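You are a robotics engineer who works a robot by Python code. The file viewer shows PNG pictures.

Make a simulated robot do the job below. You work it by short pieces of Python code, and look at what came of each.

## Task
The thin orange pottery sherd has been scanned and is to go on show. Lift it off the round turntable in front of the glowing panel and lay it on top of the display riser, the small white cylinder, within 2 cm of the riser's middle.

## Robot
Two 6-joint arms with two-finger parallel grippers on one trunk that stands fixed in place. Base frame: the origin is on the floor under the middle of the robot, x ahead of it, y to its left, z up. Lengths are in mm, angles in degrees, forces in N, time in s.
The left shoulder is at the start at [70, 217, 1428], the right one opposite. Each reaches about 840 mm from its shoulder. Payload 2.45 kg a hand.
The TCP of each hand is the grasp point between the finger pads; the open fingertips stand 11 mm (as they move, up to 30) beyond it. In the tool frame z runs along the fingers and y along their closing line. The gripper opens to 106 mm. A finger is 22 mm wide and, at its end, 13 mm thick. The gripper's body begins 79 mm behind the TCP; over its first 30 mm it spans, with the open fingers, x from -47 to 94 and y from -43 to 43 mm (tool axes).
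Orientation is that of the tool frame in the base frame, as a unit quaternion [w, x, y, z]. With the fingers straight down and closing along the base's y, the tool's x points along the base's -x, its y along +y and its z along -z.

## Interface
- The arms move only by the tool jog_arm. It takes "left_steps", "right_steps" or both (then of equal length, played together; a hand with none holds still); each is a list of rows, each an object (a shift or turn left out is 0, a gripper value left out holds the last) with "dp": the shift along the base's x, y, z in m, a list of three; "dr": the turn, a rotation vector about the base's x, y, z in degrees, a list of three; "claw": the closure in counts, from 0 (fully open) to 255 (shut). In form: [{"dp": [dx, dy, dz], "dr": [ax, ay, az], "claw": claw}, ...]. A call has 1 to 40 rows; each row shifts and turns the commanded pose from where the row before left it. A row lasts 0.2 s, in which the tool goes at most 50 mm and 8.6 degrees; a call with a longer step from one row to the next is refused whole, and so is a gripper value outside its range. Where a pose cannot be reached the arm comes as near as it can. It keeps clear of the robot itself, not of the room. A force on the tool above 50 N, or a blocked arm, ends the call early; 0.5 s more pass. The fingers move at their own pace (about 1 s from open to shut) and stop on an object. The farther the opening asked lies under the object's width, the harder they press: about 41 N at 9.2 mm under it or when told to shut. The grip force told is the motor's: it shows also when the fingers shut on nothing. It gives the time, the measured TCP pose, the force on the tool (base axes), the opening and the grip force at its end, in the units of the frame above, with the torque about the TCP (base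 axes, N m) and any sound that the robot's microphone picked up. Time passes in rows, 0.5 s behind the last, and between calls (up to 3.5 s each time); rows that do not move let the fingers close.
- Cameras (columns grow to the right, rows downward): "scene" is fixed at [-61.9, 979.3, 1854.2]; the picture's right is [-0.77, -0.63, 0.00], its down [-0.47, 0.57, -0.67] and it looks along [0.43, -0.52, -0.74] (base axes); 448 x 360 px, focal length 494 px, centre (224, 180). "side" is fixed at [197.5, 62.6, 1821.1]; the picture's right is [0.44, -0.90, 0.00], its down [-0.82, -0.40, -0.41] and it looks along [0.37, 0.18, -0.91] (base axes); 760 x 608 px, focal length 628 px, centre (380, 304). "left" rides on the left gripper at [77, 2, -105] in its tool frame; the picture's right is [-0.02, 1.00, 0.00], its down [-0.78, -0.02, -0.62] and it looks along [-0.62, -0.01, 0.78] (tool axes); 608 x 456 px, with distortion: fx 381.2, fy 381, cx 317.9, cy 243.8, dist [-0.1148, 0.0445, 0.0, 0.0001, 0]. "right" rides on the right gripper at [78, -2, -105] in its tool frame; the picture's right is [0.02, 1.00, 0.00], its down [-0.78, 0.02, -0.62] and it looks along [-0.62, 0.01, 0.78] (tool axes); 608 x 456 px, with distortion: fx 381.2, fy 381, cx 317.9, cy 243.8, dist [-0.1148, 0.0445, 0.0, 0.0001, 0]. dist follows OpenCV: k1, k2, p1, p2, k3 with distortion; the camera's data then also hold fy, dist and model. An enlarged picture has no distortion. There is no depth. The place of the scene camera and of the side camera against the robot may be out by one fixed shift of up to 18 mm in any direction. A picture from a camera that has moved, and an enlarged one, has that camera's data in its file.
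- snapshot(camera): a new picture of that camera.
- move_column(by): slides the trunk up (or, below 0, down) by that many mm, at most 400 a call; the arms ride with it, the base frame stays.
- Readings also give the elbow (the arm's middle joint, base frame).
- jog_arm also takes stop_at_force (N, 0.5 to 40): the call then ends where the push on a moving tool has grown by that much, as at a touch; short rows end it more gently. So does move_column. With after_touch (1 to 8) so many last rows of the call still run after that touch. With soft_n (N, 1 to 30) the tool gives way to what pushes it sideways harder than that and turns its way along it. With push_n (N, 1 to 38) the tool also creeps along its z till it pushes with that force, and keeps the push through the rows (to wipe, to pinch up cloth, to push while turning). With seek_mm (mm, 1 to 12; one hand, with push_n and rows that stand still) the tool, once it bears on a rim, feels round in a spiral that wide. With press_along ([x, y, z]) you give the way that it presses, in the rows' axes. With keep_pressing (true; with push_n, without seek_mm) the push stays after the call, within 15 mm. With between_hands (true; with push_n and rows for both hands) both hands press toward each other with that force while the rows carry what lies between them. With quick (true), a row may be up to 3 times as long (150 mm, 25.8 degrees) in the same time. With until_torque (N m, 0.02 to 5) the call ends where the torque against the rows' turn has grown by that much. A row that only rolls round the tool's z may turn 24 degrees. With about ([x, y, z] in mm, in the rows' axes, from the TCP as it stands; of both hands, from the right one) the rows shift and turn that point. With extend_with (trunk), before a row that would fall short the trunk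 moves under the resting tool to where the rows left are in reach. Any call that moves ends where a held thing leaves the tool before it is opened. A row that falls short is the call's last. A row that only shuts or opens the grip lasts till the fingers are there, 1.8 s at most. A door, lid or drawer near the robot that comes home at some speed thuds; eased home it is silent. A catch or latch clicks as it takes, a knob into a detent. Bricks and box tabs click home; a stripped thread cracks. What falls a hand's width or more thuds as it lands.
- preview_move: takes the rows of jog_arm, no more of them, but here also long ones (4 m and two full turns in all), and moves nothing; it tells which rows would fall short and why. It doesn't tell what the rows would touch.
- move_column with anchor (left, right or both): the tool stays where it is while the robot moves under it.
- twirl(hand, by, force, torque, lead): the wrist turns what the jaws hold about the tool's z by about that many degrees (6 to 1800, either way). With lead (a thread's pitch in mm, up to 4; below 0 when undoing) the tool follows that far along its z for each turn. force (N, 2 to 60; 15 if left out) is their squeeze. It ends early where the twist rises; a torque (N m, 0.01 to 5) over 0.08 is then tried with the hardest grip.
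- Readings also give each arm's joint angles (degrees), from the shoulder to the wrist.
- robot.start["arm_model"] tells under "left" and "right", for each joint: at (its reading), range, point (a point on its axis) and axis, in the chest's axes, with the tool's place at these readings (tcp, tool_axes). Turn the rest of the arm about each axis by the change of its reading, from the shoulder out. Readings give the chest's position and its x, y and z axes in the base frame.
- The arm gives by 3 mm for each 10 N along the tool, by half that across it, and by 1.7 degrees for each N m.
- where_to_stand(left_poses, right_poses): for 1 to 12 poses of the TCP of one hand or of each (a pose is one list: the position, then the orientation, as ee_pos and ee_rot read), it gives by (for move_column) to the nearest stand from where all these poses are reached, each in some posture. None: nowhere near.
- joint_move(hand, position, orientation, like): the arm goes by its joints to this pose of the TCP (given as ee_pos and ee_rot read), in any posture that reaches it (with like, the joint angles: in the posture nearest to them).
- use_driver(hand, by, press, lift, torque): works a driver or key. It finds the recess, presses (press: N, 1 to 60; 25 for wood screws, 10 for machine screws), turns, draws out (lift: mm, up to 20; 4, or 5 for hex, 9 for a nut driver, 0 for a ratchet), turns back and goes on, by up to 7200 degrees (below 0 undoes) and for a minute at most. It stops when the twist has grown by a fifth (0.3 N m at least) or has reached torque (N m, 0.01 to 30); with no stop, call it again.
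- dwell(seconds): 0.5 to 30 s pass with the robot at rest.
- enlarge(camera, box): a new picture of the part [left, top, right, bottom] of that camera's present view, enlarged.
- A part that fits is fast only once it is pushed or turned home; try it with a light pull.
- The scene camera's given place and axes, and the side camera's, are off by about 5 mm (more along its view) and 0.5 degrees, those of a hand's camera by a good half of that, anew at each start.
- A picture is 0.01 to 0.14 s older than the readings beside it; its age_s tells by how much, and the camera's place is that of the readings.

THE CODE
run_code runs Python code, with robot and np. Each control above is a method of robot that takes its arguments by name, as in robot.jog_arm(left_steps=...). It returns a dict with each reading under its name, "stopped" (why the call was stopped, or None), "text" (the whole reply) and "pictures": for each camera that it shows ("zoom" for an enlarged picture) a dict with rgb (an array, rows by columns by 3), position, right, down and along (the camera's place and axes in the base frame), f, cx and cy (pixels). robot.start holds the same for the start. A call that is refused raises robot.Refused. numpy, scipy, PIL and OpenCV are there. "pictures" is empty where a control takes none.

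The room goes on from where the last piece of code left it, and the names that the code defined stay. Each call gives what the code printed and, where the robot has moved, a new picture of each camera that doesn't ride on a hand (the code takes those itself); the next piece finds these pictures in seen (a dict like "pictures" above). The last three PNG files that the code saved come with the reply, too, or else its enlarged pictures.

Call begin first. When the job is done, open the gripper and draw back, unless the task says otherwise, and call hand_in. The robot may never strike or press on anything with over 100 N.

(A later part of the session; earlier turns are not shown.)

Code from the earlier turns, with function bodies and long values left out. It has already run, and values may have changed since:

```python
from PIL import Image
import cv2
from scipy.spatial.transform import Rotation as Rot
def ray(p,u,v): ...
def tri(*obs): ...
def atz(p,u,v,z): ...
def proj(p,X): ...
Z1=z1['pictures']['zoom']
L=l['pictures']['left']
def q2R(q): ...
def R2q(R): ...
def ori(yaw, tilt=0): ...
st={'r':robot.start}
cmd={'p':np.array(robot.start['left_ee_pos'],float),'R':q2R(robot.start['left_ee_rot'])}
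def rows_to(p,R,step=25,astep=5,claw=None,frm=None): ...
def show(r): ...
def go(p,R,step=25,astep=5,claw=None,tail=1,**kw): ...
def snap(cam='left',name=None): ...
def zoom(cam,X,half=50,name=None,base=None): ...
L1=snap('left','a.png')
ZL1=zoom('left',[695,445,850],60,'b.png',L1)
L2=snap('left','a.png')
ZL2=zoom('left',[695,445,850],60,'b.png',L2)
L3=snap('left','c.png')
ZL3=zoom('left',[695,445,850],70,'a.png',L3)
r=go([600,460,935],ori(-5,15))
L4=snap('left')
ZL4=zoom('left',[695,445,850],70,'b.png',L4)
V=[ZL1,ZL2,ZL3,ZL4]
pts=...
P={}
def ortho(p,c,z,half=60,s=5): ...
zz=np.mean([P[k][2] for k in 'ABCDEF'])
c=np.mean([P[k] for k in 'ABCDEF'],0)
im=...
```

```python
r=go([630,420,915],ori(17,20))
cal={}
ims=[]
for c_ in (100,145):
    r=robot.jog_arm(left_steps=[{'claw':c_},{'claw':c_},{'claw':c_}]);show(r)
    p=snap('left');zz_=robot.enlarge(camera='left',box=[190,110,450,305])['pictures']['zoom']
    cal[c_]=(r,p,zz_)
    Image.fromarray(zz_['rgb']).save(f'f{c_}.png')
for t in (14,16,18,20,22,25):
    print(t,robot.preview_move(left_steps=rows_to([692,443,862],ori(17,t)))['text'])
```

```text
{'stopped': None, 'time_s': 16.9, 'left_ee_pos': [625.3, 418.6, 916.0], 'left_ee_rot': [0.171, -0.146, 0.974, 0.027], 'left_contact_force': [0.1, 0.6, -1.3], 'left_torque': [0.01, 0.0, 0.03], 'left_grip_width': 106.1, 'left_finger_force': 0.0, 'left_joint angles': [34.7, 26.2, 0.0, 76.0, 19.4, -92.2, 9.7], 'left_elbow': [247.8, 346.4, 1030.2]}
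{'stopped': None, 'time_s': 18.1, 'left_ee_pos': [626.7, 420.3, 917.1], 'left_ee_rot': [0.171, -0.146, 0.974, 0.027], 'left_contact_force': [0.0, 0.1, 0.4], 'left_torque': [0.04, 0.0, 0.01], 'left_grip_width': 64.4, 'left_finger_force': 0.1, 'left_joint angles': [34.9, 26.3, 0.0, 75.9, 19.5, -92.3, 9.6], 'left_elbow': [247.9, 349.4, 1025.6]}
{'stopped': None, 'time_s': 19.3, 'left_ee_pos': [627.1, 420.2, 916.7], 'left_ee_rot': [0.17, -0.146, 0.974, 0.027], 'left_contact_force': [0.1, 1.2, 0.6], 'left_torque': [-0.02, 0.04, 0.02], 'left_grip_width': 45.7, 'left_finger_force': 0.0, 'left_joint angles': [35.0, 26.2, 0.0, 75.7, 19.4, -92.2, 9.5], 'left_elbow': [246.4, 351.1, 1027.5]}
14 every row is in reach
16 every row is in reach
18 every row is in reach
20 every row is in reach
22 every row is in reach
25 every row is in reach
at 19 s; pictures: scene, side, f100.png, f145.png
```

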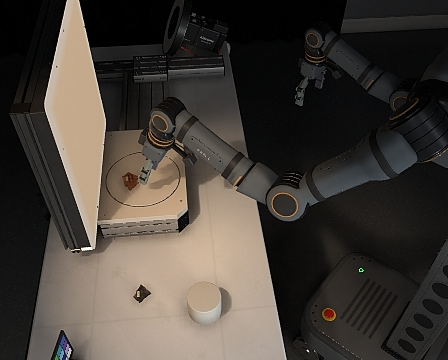

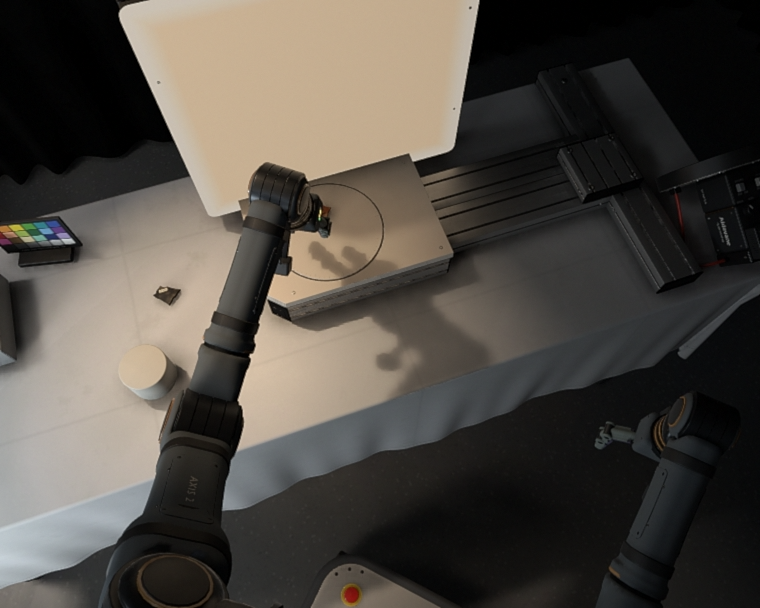

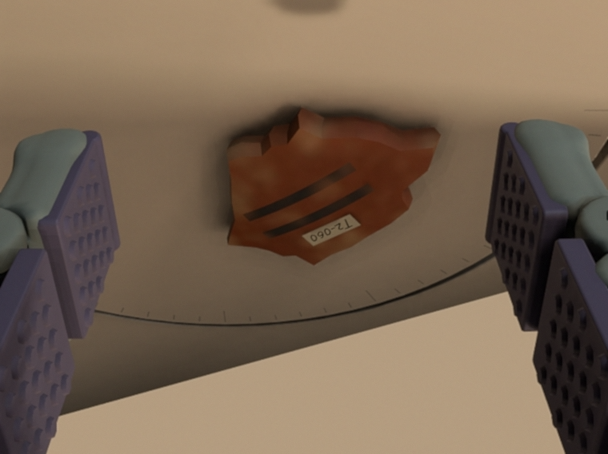

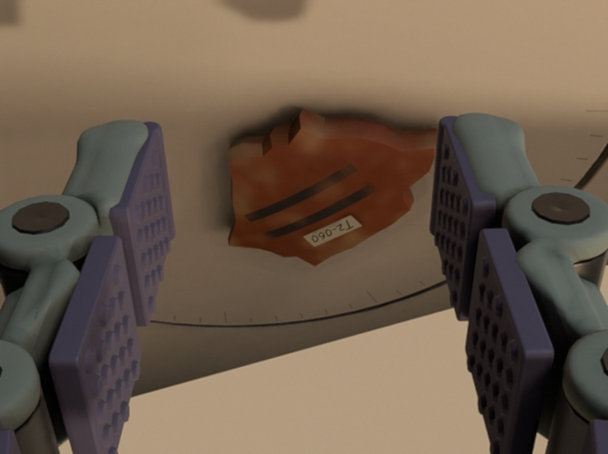

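```python
def tool_pt(r,p,uv_l,uv_r,w):
    R=q2R(r['left_ee_rot']);T=np.array(r['left_ee_pos'])
    o,dl=ray(p,*uv_l);_,dr=ray(p,*uv_r)
    o=R.inv().apply(o-T);dl=R.inv().apply(dl);dr=R.inv().apply(dr)
    # same tool z on both sides, y apart by w
    s=w/(dr[1]/dr[2]-dl[1]/dl[2])
    return (o+dl/dl[2]*s).round(1),(o+dr/dr[2]*s).round(1)
for c_,pp in {100:[((100,133),(502,126)),((119,246),(486,238))],145:[((161,125),(441,118)),((174,236),(430,230))]}.items():
    r_,p_,z_=cal[c_]
    for a,b in pp: print(c_,tool_pt(r_,z_,a,b,r_['left_grip_width']))
print(tool_pt(robot.start,L,(163,189),(474,183),106.1),tool_pt(robot.start,L,(179,236),(461,231),106.1))
for t in (4,8,10,12,14):
    print(t,robot.preview_move(left_steps=rows_to([688,443,866],ori(17,t)))['text'])
z_=cal[145][2]
for k,uv in dict(B=(229,244),C=(315,265),D=(410,204),F=(230,161),E=(300,125)).items():
    print(k,proj(z_,P[k]).round(1),uv)
print(robot.dwell(seconds=0.5)['text'])
```

```text
100 (array([ 13.2, -32.9,  23.1]), array([13.1, 31.5, 23.1]))
100 (array([ -8.6, -33. ,  23. ]), array([-8.1, 31.4, 23. ]))
145 (array([ 12.8, -23.5,  26.4]), array([13.1, 22.2, 26.4]))
145 (array([ -8.8, -23.7,  26.2]), array([-8.4, 22. , 26.2]))
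(array([ 14. , -51.7,   8. ]), array([14. , 54.4,  8. ])) (array([ -7. , -51.5,   9. ]), array([-7.1, 54.6,  9. ]))
4 left hand would fall short: row 4 (row 4: the arm is stretched; short by 19.0 mm and 4.0 degrees; no clear posture reaches the last pose from here; it does with the tool turned by [9.0, -29.0, 0.0] degrees about the base axes; with extend_with the robot looks for a place from which the rows are in reach)
8 left hand would fall short: row 4 (row 4: the arm is stretched; short by 12.0 mm and 2.0 degrees; the last pose is in reach with the trunk moved by -100.0 mm; with extend_with the robot looks for a place from which the rows are in reach)
10 left hand would fall short: row 4 (row 4: the arm is stretched; short by 8.0 mm and 1.0 degrees; the last pose is in reach with the trunk moved by -50.0 mm; with extend_with the robot looks for a place from which the rows are in reach)
12 every row is in reach
14 every row is in reach
B [230.7 242.5] (229, 244)
C [317.4 262.8] (315, 265)
D [413. 206.] (410, 204)
F [232.3 157.9] (230, 161)
E [303.1 125.7] (300, 125)
time_s: 19.8
left_ee_pos: [627.1, 420.2, 916.7]
left_ee_rot: [0.17, -0.146, 0.974, 0.027]
left_contact_force: [0.7, 0.4, 0.5]
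left_mean force: [0.11, -0.16, 0.21]
left_torque: [0.0, 0.0, 0.04]
left_grip_width: 45.7
left_finger_force: 0.1
left_joint angles: [35.0, 26.2, 0.0, 75.7, 19.4, -92.2, 9.5]
left_elbow: [246.4, 351.1, 1027.5]
right_ee_pos: [531.1, -216.3, 826.1]
right_ee_rot: [-0.001, 0.0, 1.0, -0.001]
right_contact_force: [0.1, 0.0, 0.2]
right_mean force: [0.09, 0.02, 0.04]
right_torque: [-0.04, 0.01, -0.01]
right_grip_width: 106.0
right_finger_force: 0.1
right_joint angles: [23.1, 0.0, 0.0, 86.0, -0.1, -109.1, 0.0]
right_elbow: [213.6, -217.8, 966.7]
trunk travel left (down, up): [-701.0, 239.0]
chest position: [2.7, 1.3, 1229.9]
chest axes: [[1.0, 0.0, -0.0034], [0.0, 1.0, -0.0007], [0.0034, 0.0007, 1.0]]
at 20 s; pictures: scene, side
```

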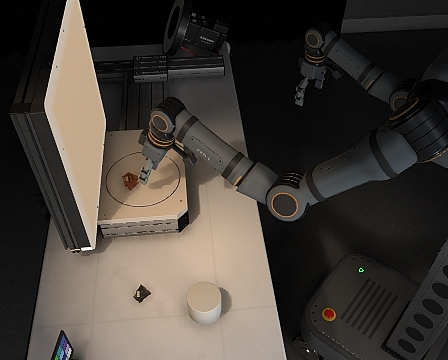

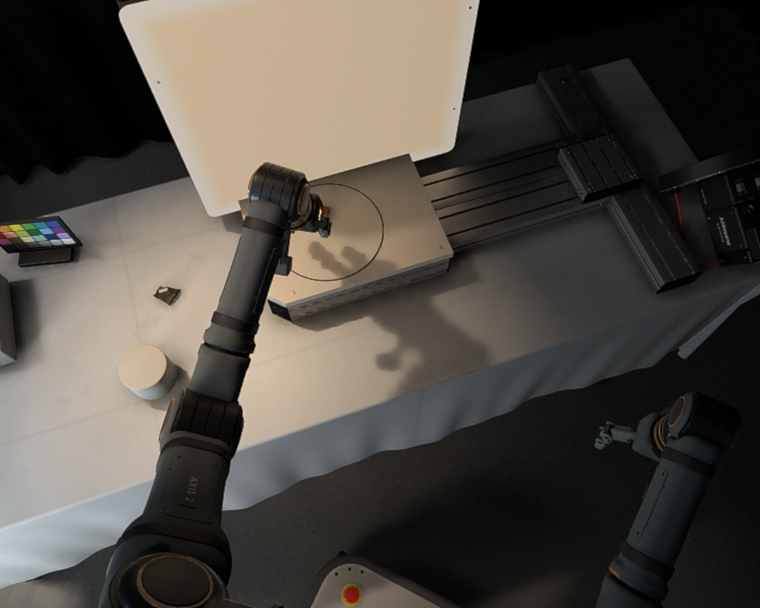

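```python
r=robot.move_column(by=-80,anchor='left');show(r)
r=robot.jog_arm(left_steps=[{'claw':116}]*2);show(r)
yaw=17;tv=np.array([np.cos(np.radians(yaw)),np.sin(np.radians(yaw)),0]);nv=np.array([-tv[1],tv[0],0])
for k in 'ABCDEF':print(k,round(P[k]@tv,1),round(P[k]@nv,1),P[k][2])
Rg=ori(yaw,12)
tipc=tv*(P['D']@tv+1.5)+nv*((P['D']@nv+P['F']@nv)/2)+[0,0,839.5+0.8+2.3]
G=tipc-Rg.apply([2.3,-0.7,26.5]);print('tip',tipc,'G',G)
def sync(r):
    cmd['p']=np.array(r['left_ee_pos'],float);cmd['R']=q2R(r['left_ee_rot'])
def settle(): 
    r=robot.dwell(seconds=0.8);st['r']=r;return r
sync(settle())
r=go(G+[0,0,30],Rg,step=15,tail=3)
r=settle();show(r)
H1=snap('left','a.png')
ZH1=robot.enlarge(camera='left',box=[190,110,450,305])['pictures']['zoom'];Image.fromarray(ZH1['rgb']).save('b.png')
```

```text
{'stopped': None, 'time_s': 21.7, 'left_ee_pos': [626.9, 420.0, 917.6], 'left_ee_rot': [0.17, -0.146, 0.974, 0.027], 'left_contact_force': [-0.2, -0.3, 0.5], 'left_torque': [-0.02, 0.01, 0.04], 'left_grip_width': 45.7, 'left_finger_force': 0.1, 'left_joint angles': [42.1, 27.6, 0.0, 79.2, 20.0, -102.6, 9.6], 'left_elbow': [268.8, 358.1, 972.6]}
{'stopped': None, 'time_s': 22.8, 'left_ee_pos': [626.9, 420.3, 916.8], 'left_ee_rot': [0.169, -0.148, 0.974, 0.026], 'left_contact_force': [0.0, 1.0, -0.5], 'left_torque': [-0.02, 0.01, -0.01], 'left_grip_width': 57.8, 'left_finger_force': 0.1, 'left_joint angles': [42.0, 27.6, 0.0, 79.1, 20.1, -102.6, 9.6], 'left_elbow': [268.8, 358.1, 972.6]}
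A 771.4 250.5 845.4
B 808.7 197.4 845.7
C 812.4 221.2 850.5
D 789.0 245.6 849.8
E 763.2 218.1 846.2
F 774.6 200.7 845.4
tip [690.69330921 444.48551908 842.6       ] G [687.3711717  444.20182394 868.99910831]
{'stopped': None, 'time_s': 26.2, 'left_ee_pos': [687.6, 443.0, 897.6], 'left_ee_rot': [0.103, -0.147, 0.984, 0.018], 'left_contact_force': [-1.0, 0.0, 0.4], 'left_torque': [0.01, 0.03, -0.01], 'left_grip_width': 57.8, 'left_finger_force': 0.1, 'left_joint angles': [66.8, 21.4, 0.0, 35.0, 8.5, -90.8, -0.9], 'left_elbow': [335.2, 322.8, 1067.8]}
{'stopped': None, 'time_s': 27.0, 'left_ee_pos': [687.1, 443.0, 897.8], 'left_ee_rot': [0.103, -0.147, 0.984, 0.017], 'left_contact_force': [-0.2, -0.4, 0.3], 'left_torque': [0.01, 0.03, -0.04], 'left_grip_width': 57.8, 'left_finger_force': 0.1, 'left_joint angles': [66.6, 21.5, 0.0, 35.3, 8.5, -91.0, -0.9], 'left_elbow': [337.5, 326.3, 1068.3]}
at 27 s; pictures: scene, side, a.png, b.png
```

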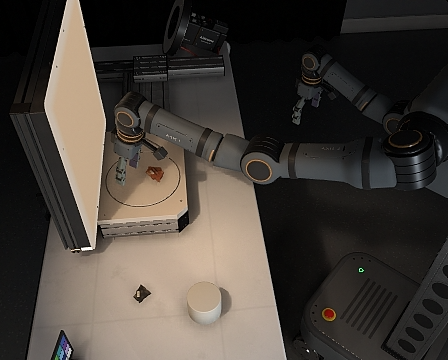

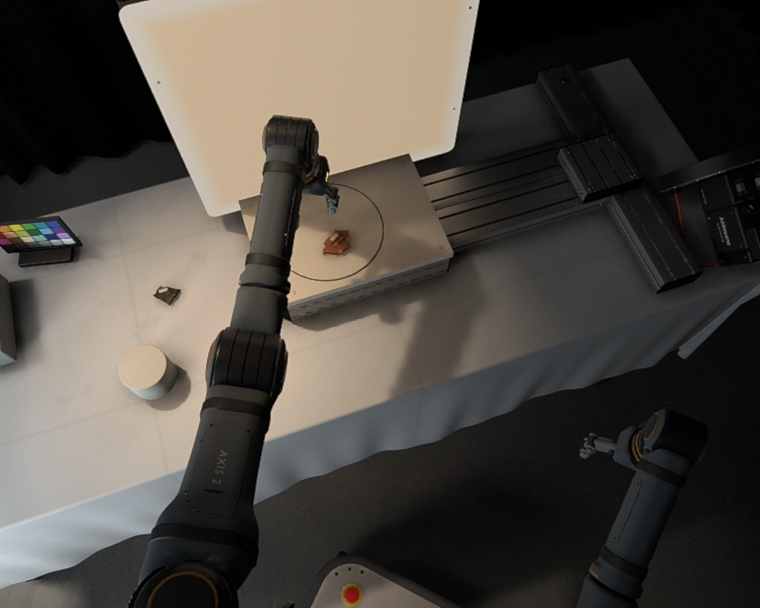

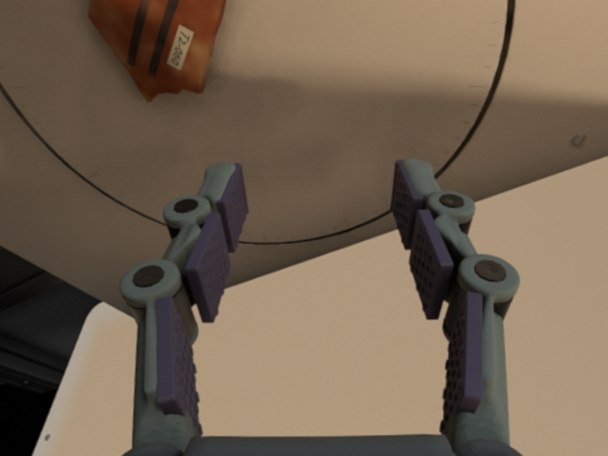

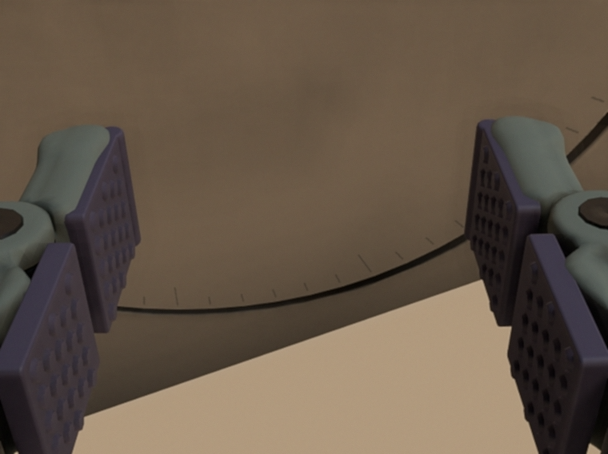

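```python
print(r['text'])
a1=robot.enlarge(camera='side',box=[285,195,385,275])['pictures']['zoom']
r=robot.dwell(seconds=3);print(r['text'])
a2=robot.enlarge(camera='side',box=[285,195,385,275])['pictures']['zoom']
a3=robot.enlarge(camera='scene',box=[100,140,190,212])['pictures']['zoom']
Image.fromarray(a1['rgb']).save('a.png');Image.fromarray(a2['rgb']).save('b.png');Image.fromarray(a3['rgb']).save('c.png')
print(atz(H1,181,47,852),atz(H1,149,100,846),atz(H1,203,92,850))
```

```text
time_s: 27.0
left_ee_pos: [687.1, 443.0, 897.8]
left_ee_rot: [0.103, -0.147, 0.984, 0.017]
left_contact_force: [-0.2, -0.4, 0.3]
left_mean force: [-0.27, -0.26, 0.06]
left_torque: [0.01, 0.03, -0.04]
left_grip_width: 57.8
left_finger_force: 0.1
left_joint angles: [66.6, 21.5, 0.0, 35.3, 8.5, -91.0, -0.9]
left_elbow: [337.5, 326.3, 1068.3]
right_ee_pos: [531.5, -216.2, 746.2]
right_ee_rot: [-0.001, 0.0, 1.0, -0.001]
right_contact_force: [0.4, 0.0, 0.5]
right_mean force: [-0.05, -0.05, -0.02]
right_torque: [0.03, -0.01, -0.01]
right_grip_width: 106.0
right_finger_force: 0.0
right_joint angles: [23.1, -0.1, 0.0, 85.9, -0.1, -108.9, 0.0]
right_elbow: [215.1, -218.3, 888.7]
trunk travel left (down, up): [-621.0, 319.0]
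chest position: [3.8, 1.0, 1150.7]
chest axes: [[1.0, 0.0, -0.0037], [0.0, 1.0, -0.0008], [0.0037, 0.0008, 1.0]]
time_s: 30.0
left_ee_pos: [687.2, 442.9, 897.8]
left_ee_rot: [0.103, -0.147, 0.984, 0.017]
left_contact_force: [0.2, 0.9, 0.1]
left_mean force: [0.06, -0.01, -0.07]
left_torque: [0.04, 0.02, 0.02]
left_grip_width: 57.8
left_finger_force: 0.0
left_joint angles: [66.7, 21.5, 0.0, 35.3, 8.5, -91.0, -0.9]
left_elbow: [337.5, 326.3, 1068.3]
right_ee_pos: [531.8, -215.2, 745.6]
right_ee_rot: [-0.001, 0.0, 1.0, -0.001]
right_contact_force: [-0.3, -0.7, -0.1]
right_mean force: [-0.02, 0.04, -0.07]
right_torque: [0.01, -0.02, -0.01]
right_grip_width: 106.0
right_finger_force: 0.1
right_joint angles: [23.1, -0.1, 0.0, 85.9, -0.1, -108.9, 0.0]
right_elbow: [215.1, -218.3, 888.7]
trunk travel left (down, up): [-621.0, 319.0]
chest position: [3.8, 1.0, 1150.7]
chest axes: [[1.0, 0.0, -0.0037], [0.0, 1.0, -0.0008], [0.0037, 0.0008, 1.0]]
[656.14610272 386.48279316 852.        ] [683.55102149 373.1257769  846.        ] [672.5104763  394.61848545 850.        ]
at 30 s; pictures: scene, side, a.png, b.png, c.png
```

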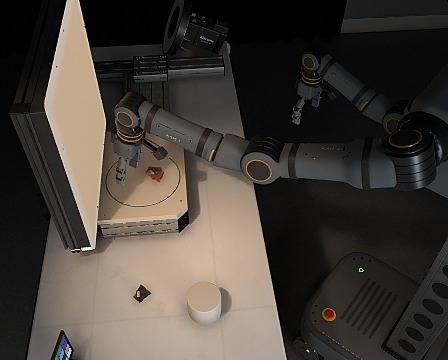

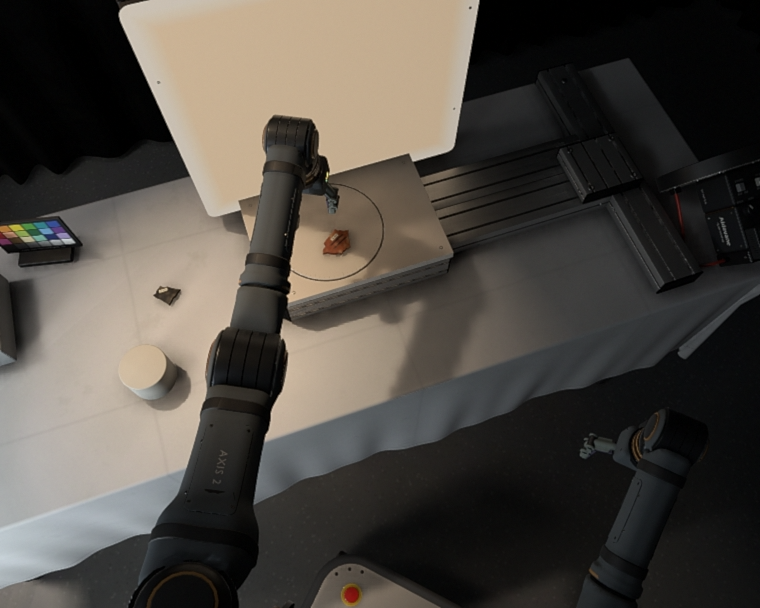

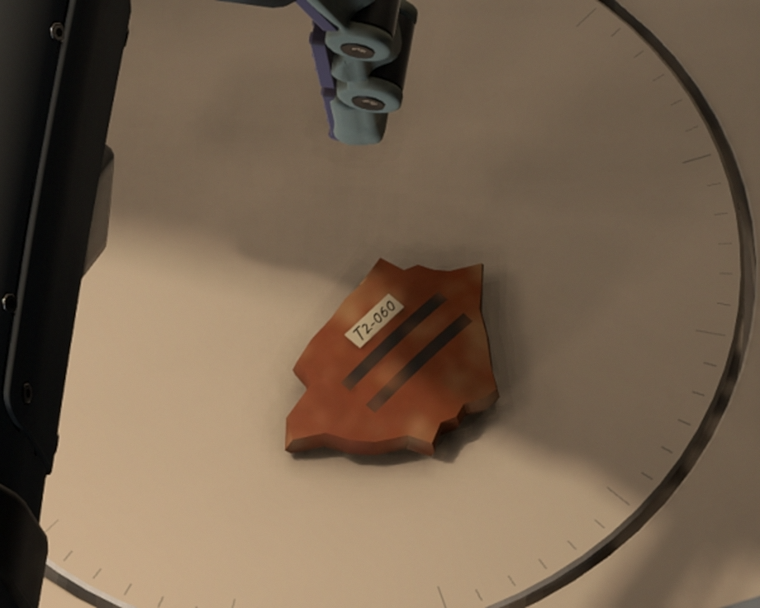

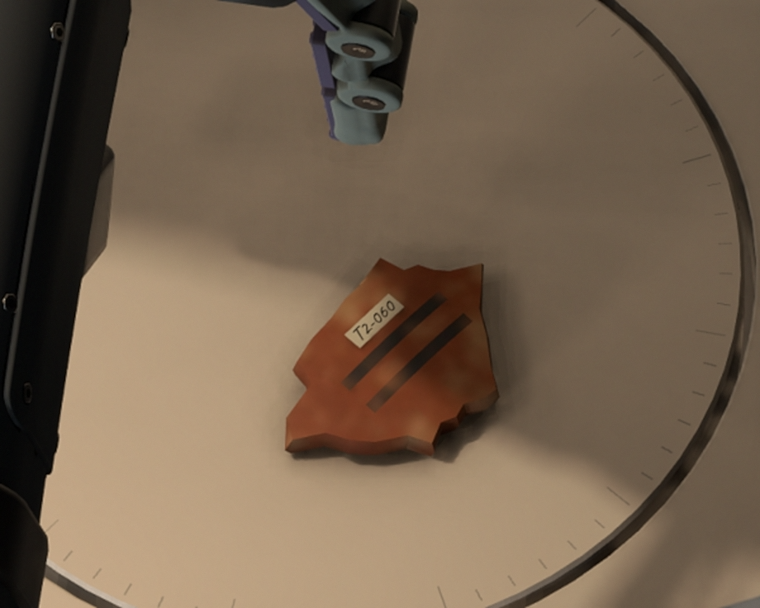

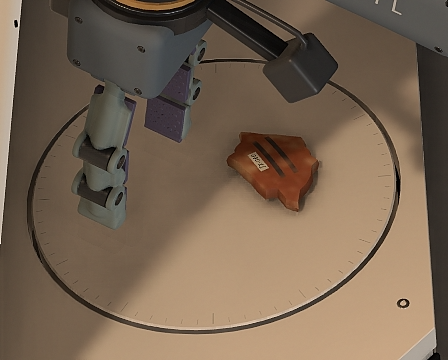

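```python
sync(r)
r=go([640,400,925],ori(25,15),step=15)
r=robot.move_column(by=90,anchor='left');show(r);sync(settle())
r=go([590,380,925],ori(10,12),step=20,tail=3);r=settle()
M1=snap('left');ZM1=zoom('left',[652,376,848],70,'a.png',M1)
r=go([615,320,925],ori(55,12),step=20,tail=3);r=settle()
M2=snap('left','c.png');ZM2=zoom('left',[652,376,848],70,'b.png',M2)
```

```text
{'stopped': None, 'time_s': 32.2, 'left_ee_pos': [639.5, 400.1, 924.5], 'left_ee_rot': [0.129, -0.213, 0.968, 0.028], 'left_contact_force': [0.9, -0.1, -0.9], 'left_torque': [0.01, 0.02, 0.01], 'left_grip_width': 57.8, 'left_finger_force': 0.0, 'left_joint angles': [49.2, 21.8, 0.0, 71.4, 12.1, -106.7, 15.0], 'left_elbow': [299.2, 326.5, 991.7]}
{'stopped': None, 'time_s': 34.2, 'left_ee_pos': [640.4, 401.1, 923.5], 'left_ee_rot': [0.128, -0.213, 0.968, 0.027], 'left_contact_force': [0.2, -0.2, 0.1], 'left_torque': [-0.01, -0.02, -0.02], 'left_grip_width': 57.8, 'left_finger_force': 0.0, 'left_joint angles': [41.7, 20.8, 0.0, 67.4, 12.2, -95.5, 15.6], 'left_elbow': [276.4, 322.2, 1052.4]}
{'stopped': None, 'time_s': 36.5, 'left_ee_pos': [590.8, 378.5, 926.7], 'left_ee_rot': [0.104, -0.087, 0.991, 0.011], 'left_contact_force': [-1.6, -0.2, 0.1], 'left_torque': [0.0, 0.0, 0.0], 'left_grip_width': 57.8, 'left_finger_force': 0.0, 'left_joint angles': [32.6, 24.3, 0.0, 82.4, 21.1, -103.5, 5.9], 'left_elbow': [239.9, 338.9, 1028.2]}
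{'stopped': None, 'time_s': 40.0, 'left_ee_pos': [614.0, 319.4, 926.4], 'left_ee_rot': [0.09, -0.459, 0.882, 0.05], 'left_contact_force': [0.1, 1.3, -0.5], 'left_torque': [0.0, -0.03, 0.03], 'left_grip_width': 57.8, 'left_finger_force': 0.0, 'left_joint angles': [40.0, 8.9, 0.0, 74.7, -2.5, -107.2, 48.8], 'left_elbow': [279.8, 263.2, 1034.0]}
at 41 s; pictures: scene, side, a.png, c.png, b.png
```

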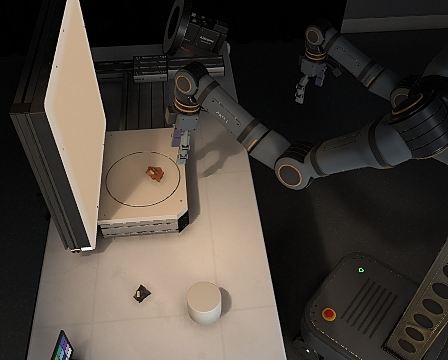

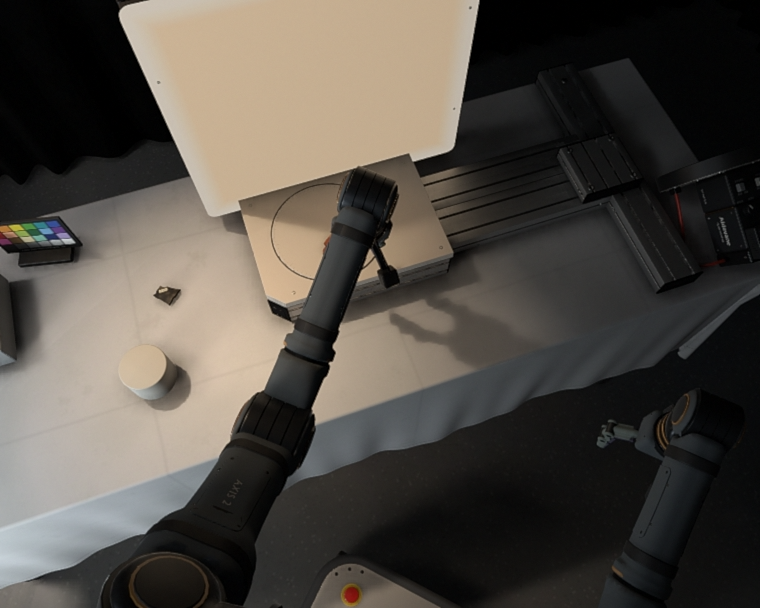

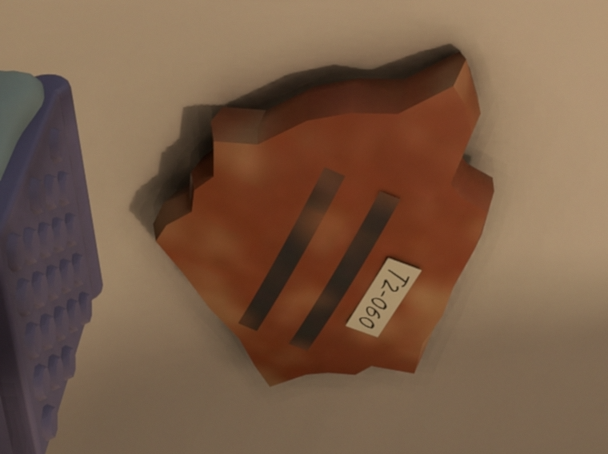

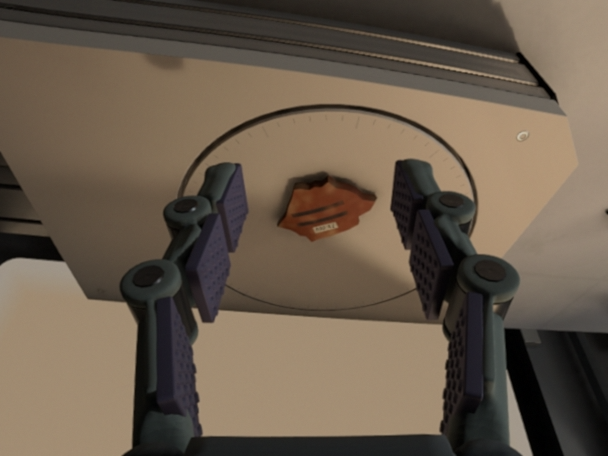

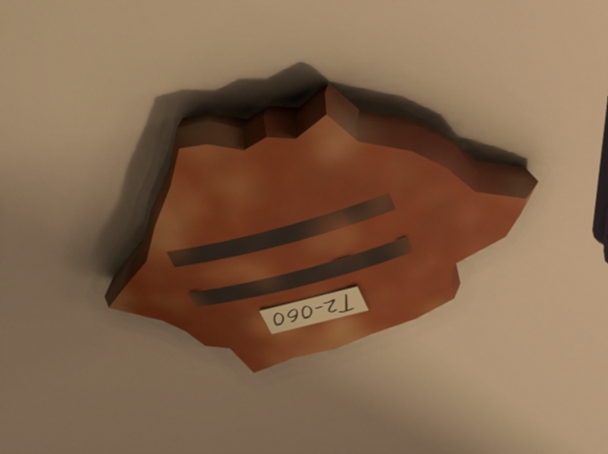

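```python
pts2=dict(B=[(270,386),(110,306)],C=[(414,373),(254,372)],D=[(491,199),(454,297)],A=[(455,85),(527,197)],E=[(213,142),(326,114)],F=[(157,239),(178,149)],
l1=[(346,325),(260,310)],l2=[(387,257),(358,286)],l3=[(421,269),(369,310)],l4=[(377,337),(272,333)],Ab=[(465,56),(538,181)],Eb=[(214,116),(328,83)])
P2={}
for k,v in pts2.items():
    P2[k],e=tri((ZM1,*v[0]),(ZM2,*v[1]));print(k,P2[k],e,P[k])
ks=list(pts2);X=np.array([P[k] for k in ks]);Y=np.array([P2[k] for k in ks])
Rr,rs=Rot.align_vectors(Y-Y.mean(0),X-X.mean(0));print(Rr.as_euler('xyz',degrees=True),rs,X.mean(0),Y.mean(0))
print('screw',tri((L2,336,20),(L3,533,77),(M2,523,136)),atz(M2,523,136,839.2))
c2=np.mean([P2[k] for k in 'ABCDEF'],0);print(c2)
im=np.hstack([ortho(ZM1,c2,c2[2],50,5),ortho(ZM2,c2,c2[2],50,5)])
Image.fromarray(np.clip((im/255.)**0.7*255,0,255).astype(np.uint8)).save('a.png')
for yw in (40,43):
  for t in (0,4,6,8): print(yw,t,robot.preview_move(left_steps=rows_to([c2[0],c2[1],868],ori(yw,t)))['text'])
```

```text
B [687.1 373.7 845.7] [0.6, 0.6] [715.7 425.2 845.7]
C [675.6 394.7 850.4] [0.6, 0.6] [712.2 449.1 850.5]
D [642.3 400.2 847.9] [0.2, 0.2] [682.7 465.5 849.8]
A [625.2 392.  845.1] [0.5, 0.5] [664.5 465.1 845.4]
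E [638.6 361.7 846. ] [0.4, 0.4] [666.1 431.7 846.2]
F [658.6 355.1 845.3] [0.2, 0.2] [682.1 418.4 845.4]
l1 [665.7 383.1 851.2] [0.6, 0.6] [699.2 441.9 851.2]
l2 [650.9 386.9 851.6] [0.4, 0.4] [687.1 451.  851.5]
l3 [652.4 391.9 851.8] [0.4, 0.4] [689.6 454.7 852.1]
l4 [667.  387.8 851.7] [0.6, 0.6] [701.7 445.5 852.1]
Ab [623.5 393.2 841.5] [0.2, 0.2] [663.1 466.1 841.7]
Eb [638.1 361.4 840.9] [0.8, 0.8] [666.4 432.4 838.9]
[-1.73594051  0.86010928 20.96411034] 2.9221413090886172 [685.86666667 445.55       847.54166667] [652.08333333 381.80833333 847.425     ]
screw (array([535.6, 403.7, 837.8]), [0.2, 0.5, 0.4]) [535.89660357 401.96023595 839.2       ]
[654.56666667 379.56666667 846.73333333]
40 0 every row is in reach
40 4 every row is in reach
40 6 every row is in reach
40 8 every row is in reach
43 0 every row is in reach
43 4 every row is in reach
43 6 every row is in reach
43 8 every row is in reach
at 41 s; pictures: scene, side, a.png
```

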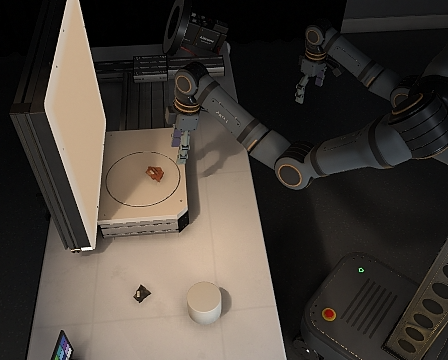

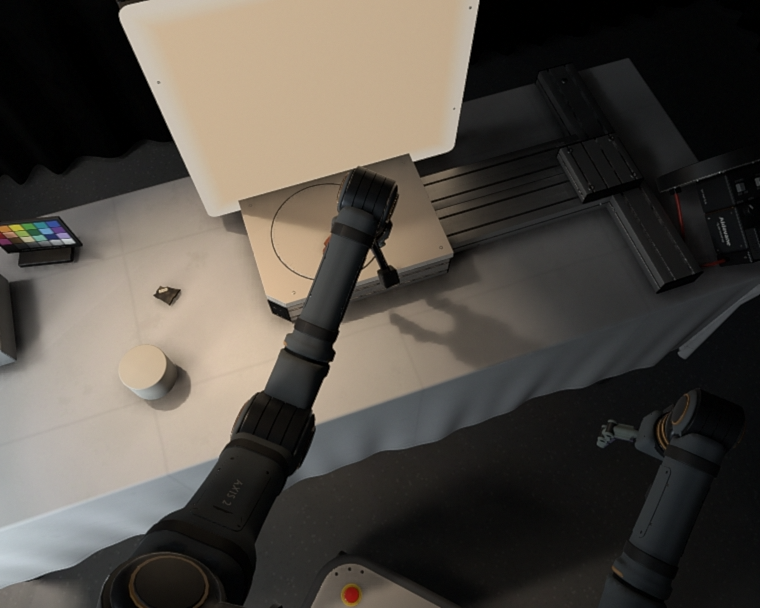

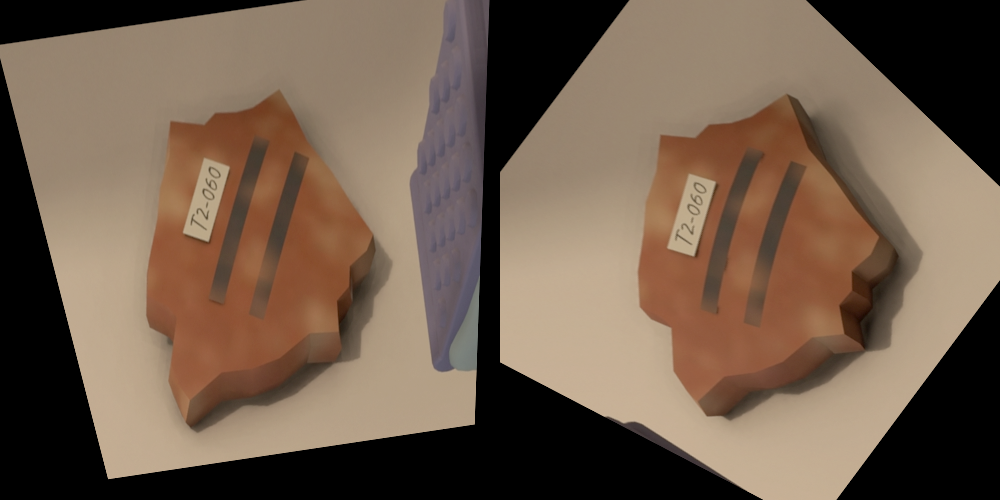

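```python
yaw=36;tv=np.array([np.cos(np.radians(yaw)),np.sin(np.radians(yaw)),0]);nv=np.array([-tv[1],tv[0],0])
for k in 'ABCDEF':print(k,round(P2[k]@tv,1),round(P2[k]@nv,1),P2[k][2])
TILT=2
Rg=ori(yaw,TILT)
tipc=tv*(P2['D']@tv+1.0)+nv*((P2['D']@nv+P2['F']@nv)/2)+[0,0,839.5+0.8+0.4]
G=tipc-Rg.apply([2.3,-0.7,26.5]);print('tip',tipc,'G',G)
sync(st['r'])
r=go(G+[0,0,28],Rg,step=15,tail=3)
r=settle();show(r)
H1=snap('left','a.png')
ZH1=robot.enlarge(camera='left',box=[190,80,450,275])['pictures']['zoom']
def overlay(z,PP,name):
    im=z['rgb'].copy()
    for k in 'ABCDEF':
        u,v=proj(z,PP[k]);cv2.circle(im,(int(round(u)),int(round(v))),3,(0,255,0),1)
    Image.fromarray(im).save(name)
overlay(ZH1,P2,'b.png')
```

```text
A 736.2 -50.3 845.1
B 775.5 -101.5 845.7
C 778.6 -77.8 850.4
D 754.9 -53.8 847.9
E 729.2 -82.7 846.0
F 741.5 -99.8 845.3
tip [656.64793496 382.15306334 840.7       ] G [657.34788228 383.52685242 867.26412576]
{'stopped': None, 'time_s': 43.5, 'left_ee_pos': [658.1, 382.0, 895.7], 'left_ee_rot': [0.019, -0.311, 0.95, 0.004], 'left_contact_force': [-0.3, -0.4, -0.6], 'left_torque': [-0.02, 0.01, 0.03], 'left_grip_width': 57.8, 'left_finger_force': 0.1, 'left_joint angles': [60.2, 16.0, 0.0, 32.7, 7.2, -91.5, 22.7], 'left_elbow': [332.3, 298.2, 1121.2]}
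{'stopped': None, 'time_s': 44.3, 'left_ee_pos': [658.1, 382.1, 895.5], 'left_ee_rot': [0.019, -0.311, 0.95, 0.004], 'left_contact_force': [0.1, -0.2, -0.2], 'left_torque': [0.01, -0.01, -0.05], 'left_grip_width': 57.8, 'left_finger_force': 0.0, 'left_joint angles': [60.2, 16.0, 0.0, 32.7, 7.2, -91.5, 22.7], 'left_elbow': [331.9, 298.9, 1123.1]}
at 44 s; pictures: scene, side, a.png, b.png
```

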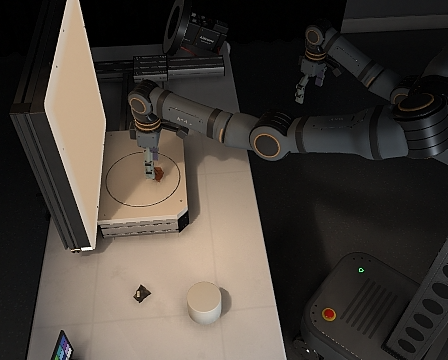

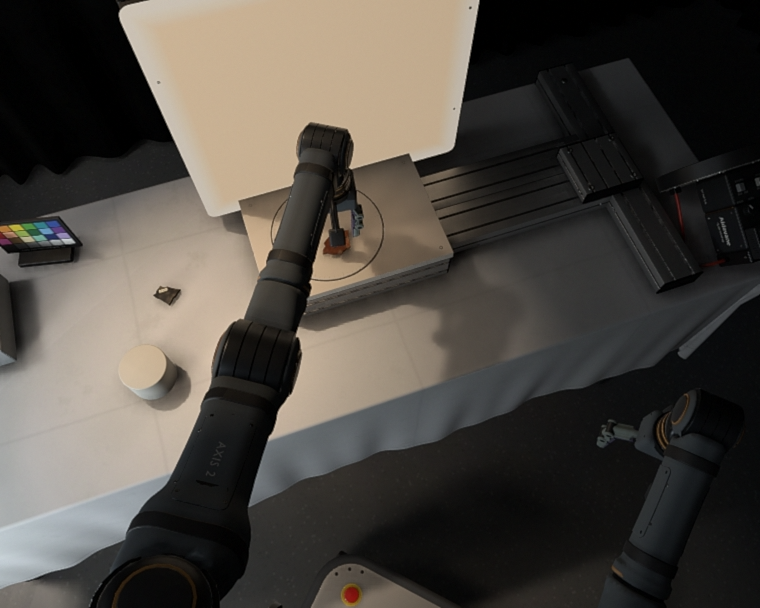

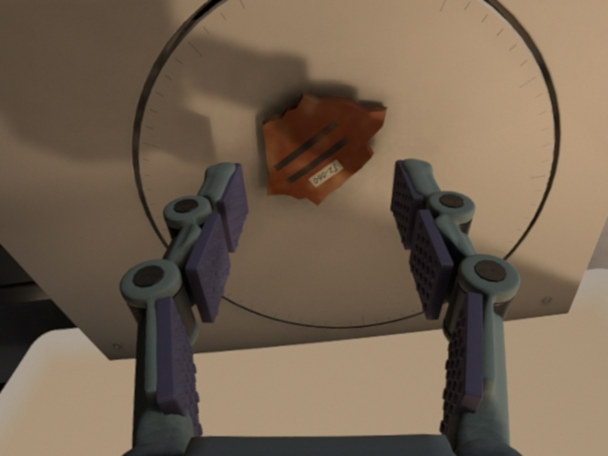

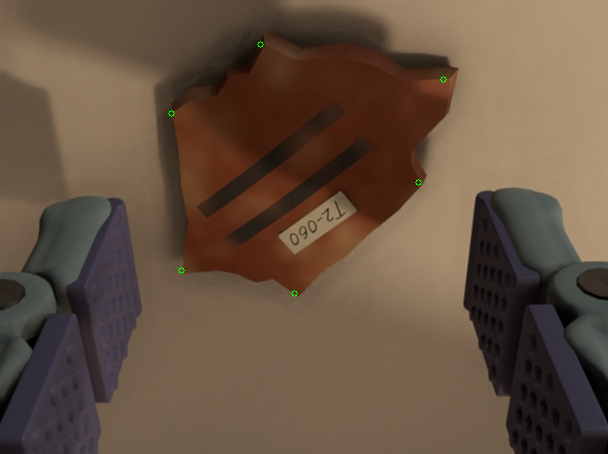

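```python
sync(r)
r=go(G+[0,0,7],Rg,step=4,tail=2,stop_at_force=4)
r=settle();show(r)
ZH2=robot.enlarge(camera='left',box=[190,110,450,305])['pictures']['zoom'];overlay(ZH2,P2,'a.png')
```

```text
{'stopped': None, 'time_s': 46.0, 'left_ee_pos': [658.0, 384.4, 873.9], 'left_ee_rot': [0.017, -0.306, 0.952, 0.004], 'left_contact_force': [-0.1, 0.1, 0.5], 'left_torque': [0.0, 0.02, 0.0], 'left_grip_width': 57.8, 'left_finger_force': 0.0, 'left_joint angles': [61.8, 15.8, 0.0, 26.2, 6.9, -86.8, 21.6], 'left_elbow': [335.3, 297.6, 1127.4]}
{'stopped': None, 'time_s': 46.8, 'left_ee_pos': [658.6, 383.0, 874.5], 'left_ee_rot': [0.017, -0.306, 0.952, 0.004], 'left_contact_force': [0.0, -0.2, 0.3], 'left_torque': [-0.02, 0.01, -0.02], 'left_grip_width': 57.8, 'left_finger_force': 0.1, 'left_joint angles': [61.7, 15.7, 0.0, 26.4, 6.8, -86.8, 21.7], 'left_elbow': [338.9, 300.0, 1127.5]}
at 47 s; pictures: scene, side, a.png
```

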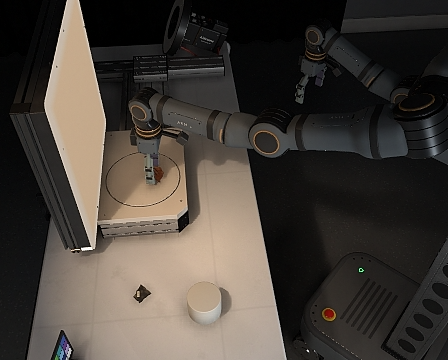

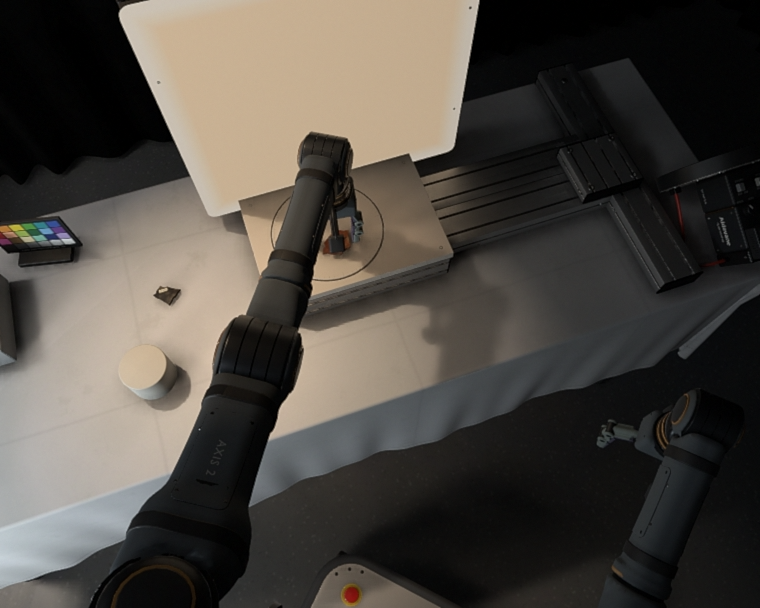

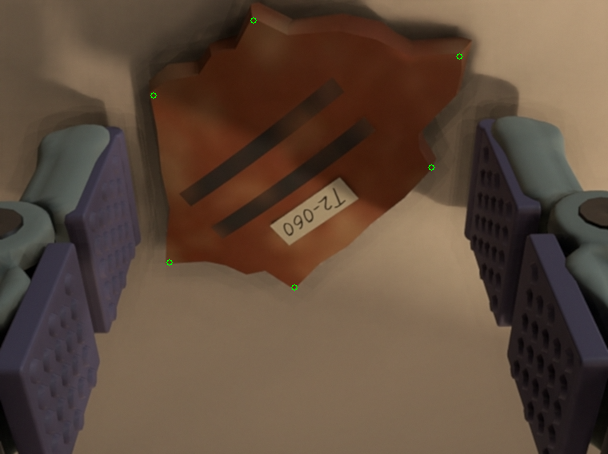

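```python
rows=[{'dp':[-0.0005,-0.0001,-0.0015]}]*3+[{'dp':[0,0,-0.0005]}]*22
r=robot.jog_arm(left_steps=rows,stop_at_force=2.5);print(r['text'])
r=settle();show(r);print(r['left_mean force'])
ZH3=robot.enlarge(camera='left',box=[190,110,450,305])['pictures']['zoom'];overlay(ZH3,P2,'a.png')
```

```text
time_s: 49.0
left_ee_pos: [656.3, 382.8, 869.8]
left_ee_rot: [0.017, -0.306, 0.952, 0.004]
left_contact_force: [0.0, -0.1, 0.9]
left_torque: [0.06, 0.0, 0.0]
left_grip_width: 57.8
left_finger_force: 0.0
left_joint angles: [60.9, 15.7, 0.0, 26.8, 6.9, -86.6, 21.7]
left_elbow: [334.5, 296.6, 1124.9]
right_ee_pos: [532.4, -215.1, 835.1]
right_ee_rot: [-0.001, 0.0, 1.0, -0.001]
right_contact_force: [-0.3, 0.5, -1.3]
right_torque: [0.0, 0.03, -0.04]
right_grip_width: 106.0
right_finger_force: 0.1
right_joint angles: [23.2, -0.1, 0.0, 86.0, -0.1, -109.1, 0.0]
right_elbow: [214.4, -218.1, 977.8]
left joints allow a turn about the tool's z of: [190.0, -150.0]
trunk travel left (down, up): [-711.0, 229.0]
chest position: [6.1, 0.9, 1237.8]
chest axes: [[1.0, 0.0, -0.0038], [0.0, 1.0, -0.0006], [0.0038, 0.0006, 1.0]]
stopped in row 8 (left hand): the force on the tool changed by as much as was asked; the commanded pose now lies on the row's line, as far along as the tool got
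{'stopped': None, 'time_s': 49.8, 'left_ee_pos': [656.3, 382.8, 869.9], 'left_ee_rot': [0.017, -0.306, 0.952, 0.004], 'left_contact_force': [0.3, 0.1, -0.8], 'left_torque': [-0.02, -0.01, 0.03], 'left_grip_width': 57.8, 'left_finger_force': 0.1, 'left_joint angles': [60.9, 15.7, 0.0, 26.9, 7.0, -86.6, 21.7], 'left_elbow': [334.3, 297.3, 1124.0]}
[0.33, -0.12, 0.26]
at 50 s; pictures: scene, side, a.png
```

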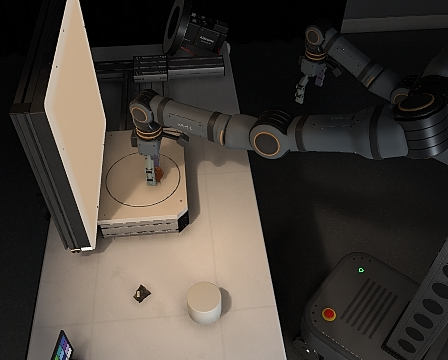

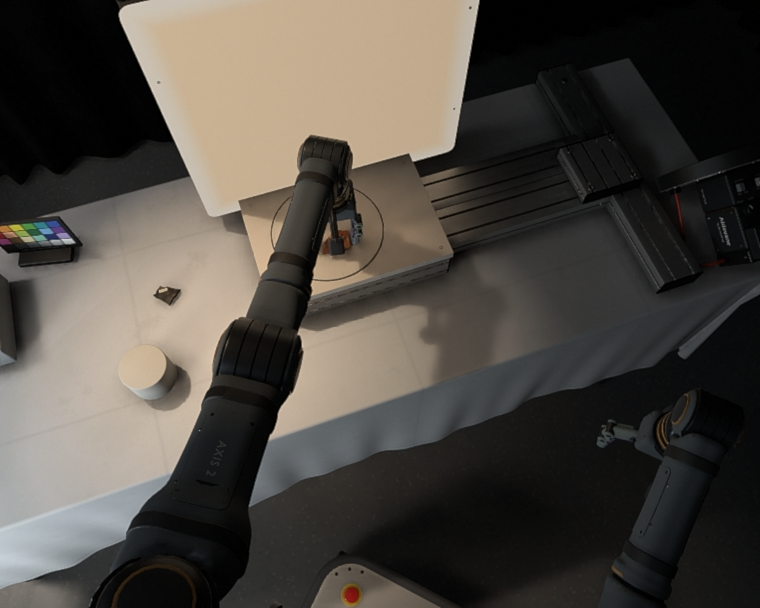

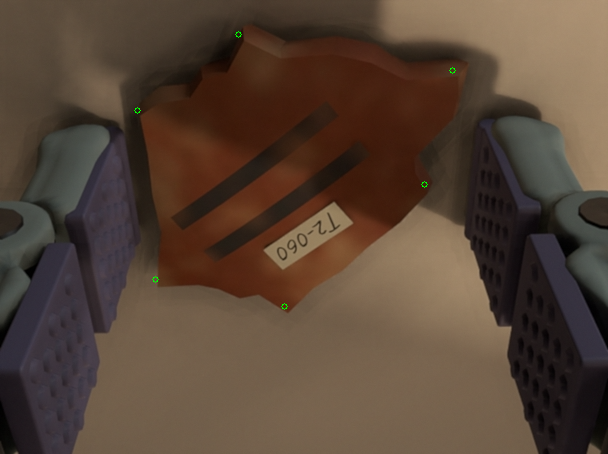

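```python
for i in range(8):
    r=robot.jog_arm(left_steps=[{'dp':[0,0,-0.0005]}]*2+[{'dp':[0,0,0]}]*4,stop_at_force=5)
    print(r['stopped'],r['left_ee_pos'],r.get('left_mean force'),r['left_contact_force'],r['left_torque'])
    f=r.get('left_mean force') or r['left_contact_force']
    if r['stopped'] or f[2]>1.2: break
r=settle();show(r);print(r['left_mean force'])
ZH3=robot.enlarge(camera='left',box=[190,110,450,305])['pictures']['zoom'];overlay(ZH3,P2,'a.png')
```

```text
None [656.4, 382.8, 869.7] [-0.85, -0.56, 2.24] [-0.5, -0.9, 2.6] [0.05, 0.11, 0.03]
{'stopped': None, 'time_s': 52.0, 'left_ee_pos': [656.4, 382.8, 869.7], 'left_ee_rot': [0.017, -0.306, 0.952, 0.004], 'left_contact_force': [-1.8, -0.4, 3.2], 'left_torque': [0.01, 0.09, 0.07], 'left_grip_width': 57.8, 'left_finger_force': 0.4, 'left_joint angles': [62.0, 15.7, 0.0, 24.8, 6.7, -85.7, 21.6], 'left_elbow': [338.0, 295.8, 1130.9]}
[-1.63, -0.58, 3.28]
at 52 s; pictures: scene, side, a.png
```

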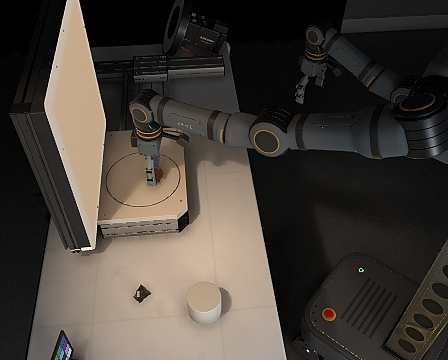

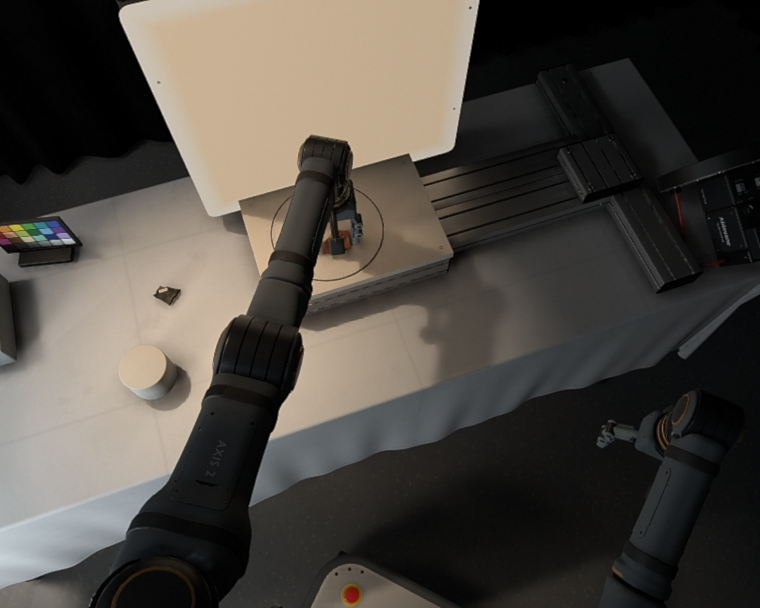

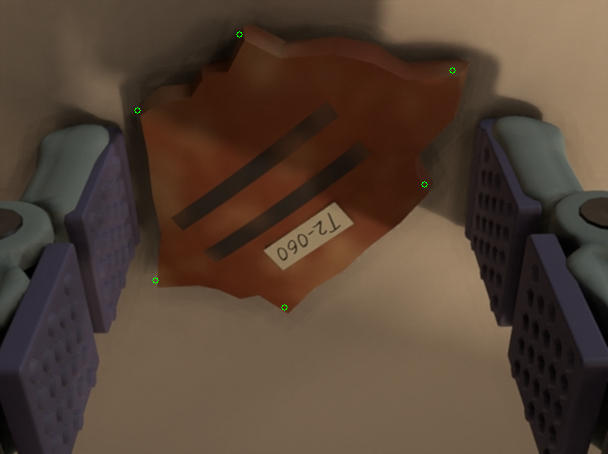

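```python
d=-nv*1.8
r=robot.jog_arm(left_steps=[{'dp':[0,0,0.0036]},{'dp':[d[0]/1000,d[1]/1000,0]},{'dp':[0,0,0]},{'dp':[0,0,0]}])
r=settle();show(r);print(r['left_mean force'])
r=robot.jog_arm(left_steps=[{'claw':132}]+[{'dp':[0,0,0]}]*3);show(r);print(r.get('left_mean force'))
ZH4=robot.enlarge(camera='left',box=[190,110,450,305])['pictures']['zoom'];overlay(ZH4,P2,'a.png')
a3=robot.enlarge(camera='scene',box=[120,145,190,201])['pictures']['zoom'];Image.fromarray(a3['rgb']).save('b.png')
```

```text
{'stopped': None, 'time_s': 53.7, 'left_ee_pos': [658.2, 382.2, 871.3], 'left_ee_rot': [0.018, -0.306, 0.952, 0.004], 'left_contact_force': [-0.8, 0.9, 0.0], 'left_torque': [-0.03, -0.02, 0.01], 'left_grip_width': 57.8, 'left_finger_force': 0.1, 'left_joint angles': [61.7, 15.6, 0.0, 25.8, 6.7, -86.3, 21.7], 'left_elbow': [338.0, 295.9, 1128.7]}
[0.33, -0.08, -0.16]
{'stopped': None, 'time_s': 54.9, 'left_ee_pos': [658.2, 382.1, 871.5], 'left_ee_rot': [0.017, -0.306, 0.952, 0.004], 'left_contact_force': [0.5, -1.0, 0.4], 'left_torque': [-0.02, -0.02, 0.01], 'left_grip_width': 51.5, 'left_finger_force': 0.0, 'left_joint angles': [61.9, 15.5, 0.0, 25.5, 6.7, -86.3, 21.7], 'left_elbow': [337.3, 298.2, 1129.4]}
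[-0.27, -0.27, 0.05]
at 55 s; pictures: scene, side, a.png, b.png
```

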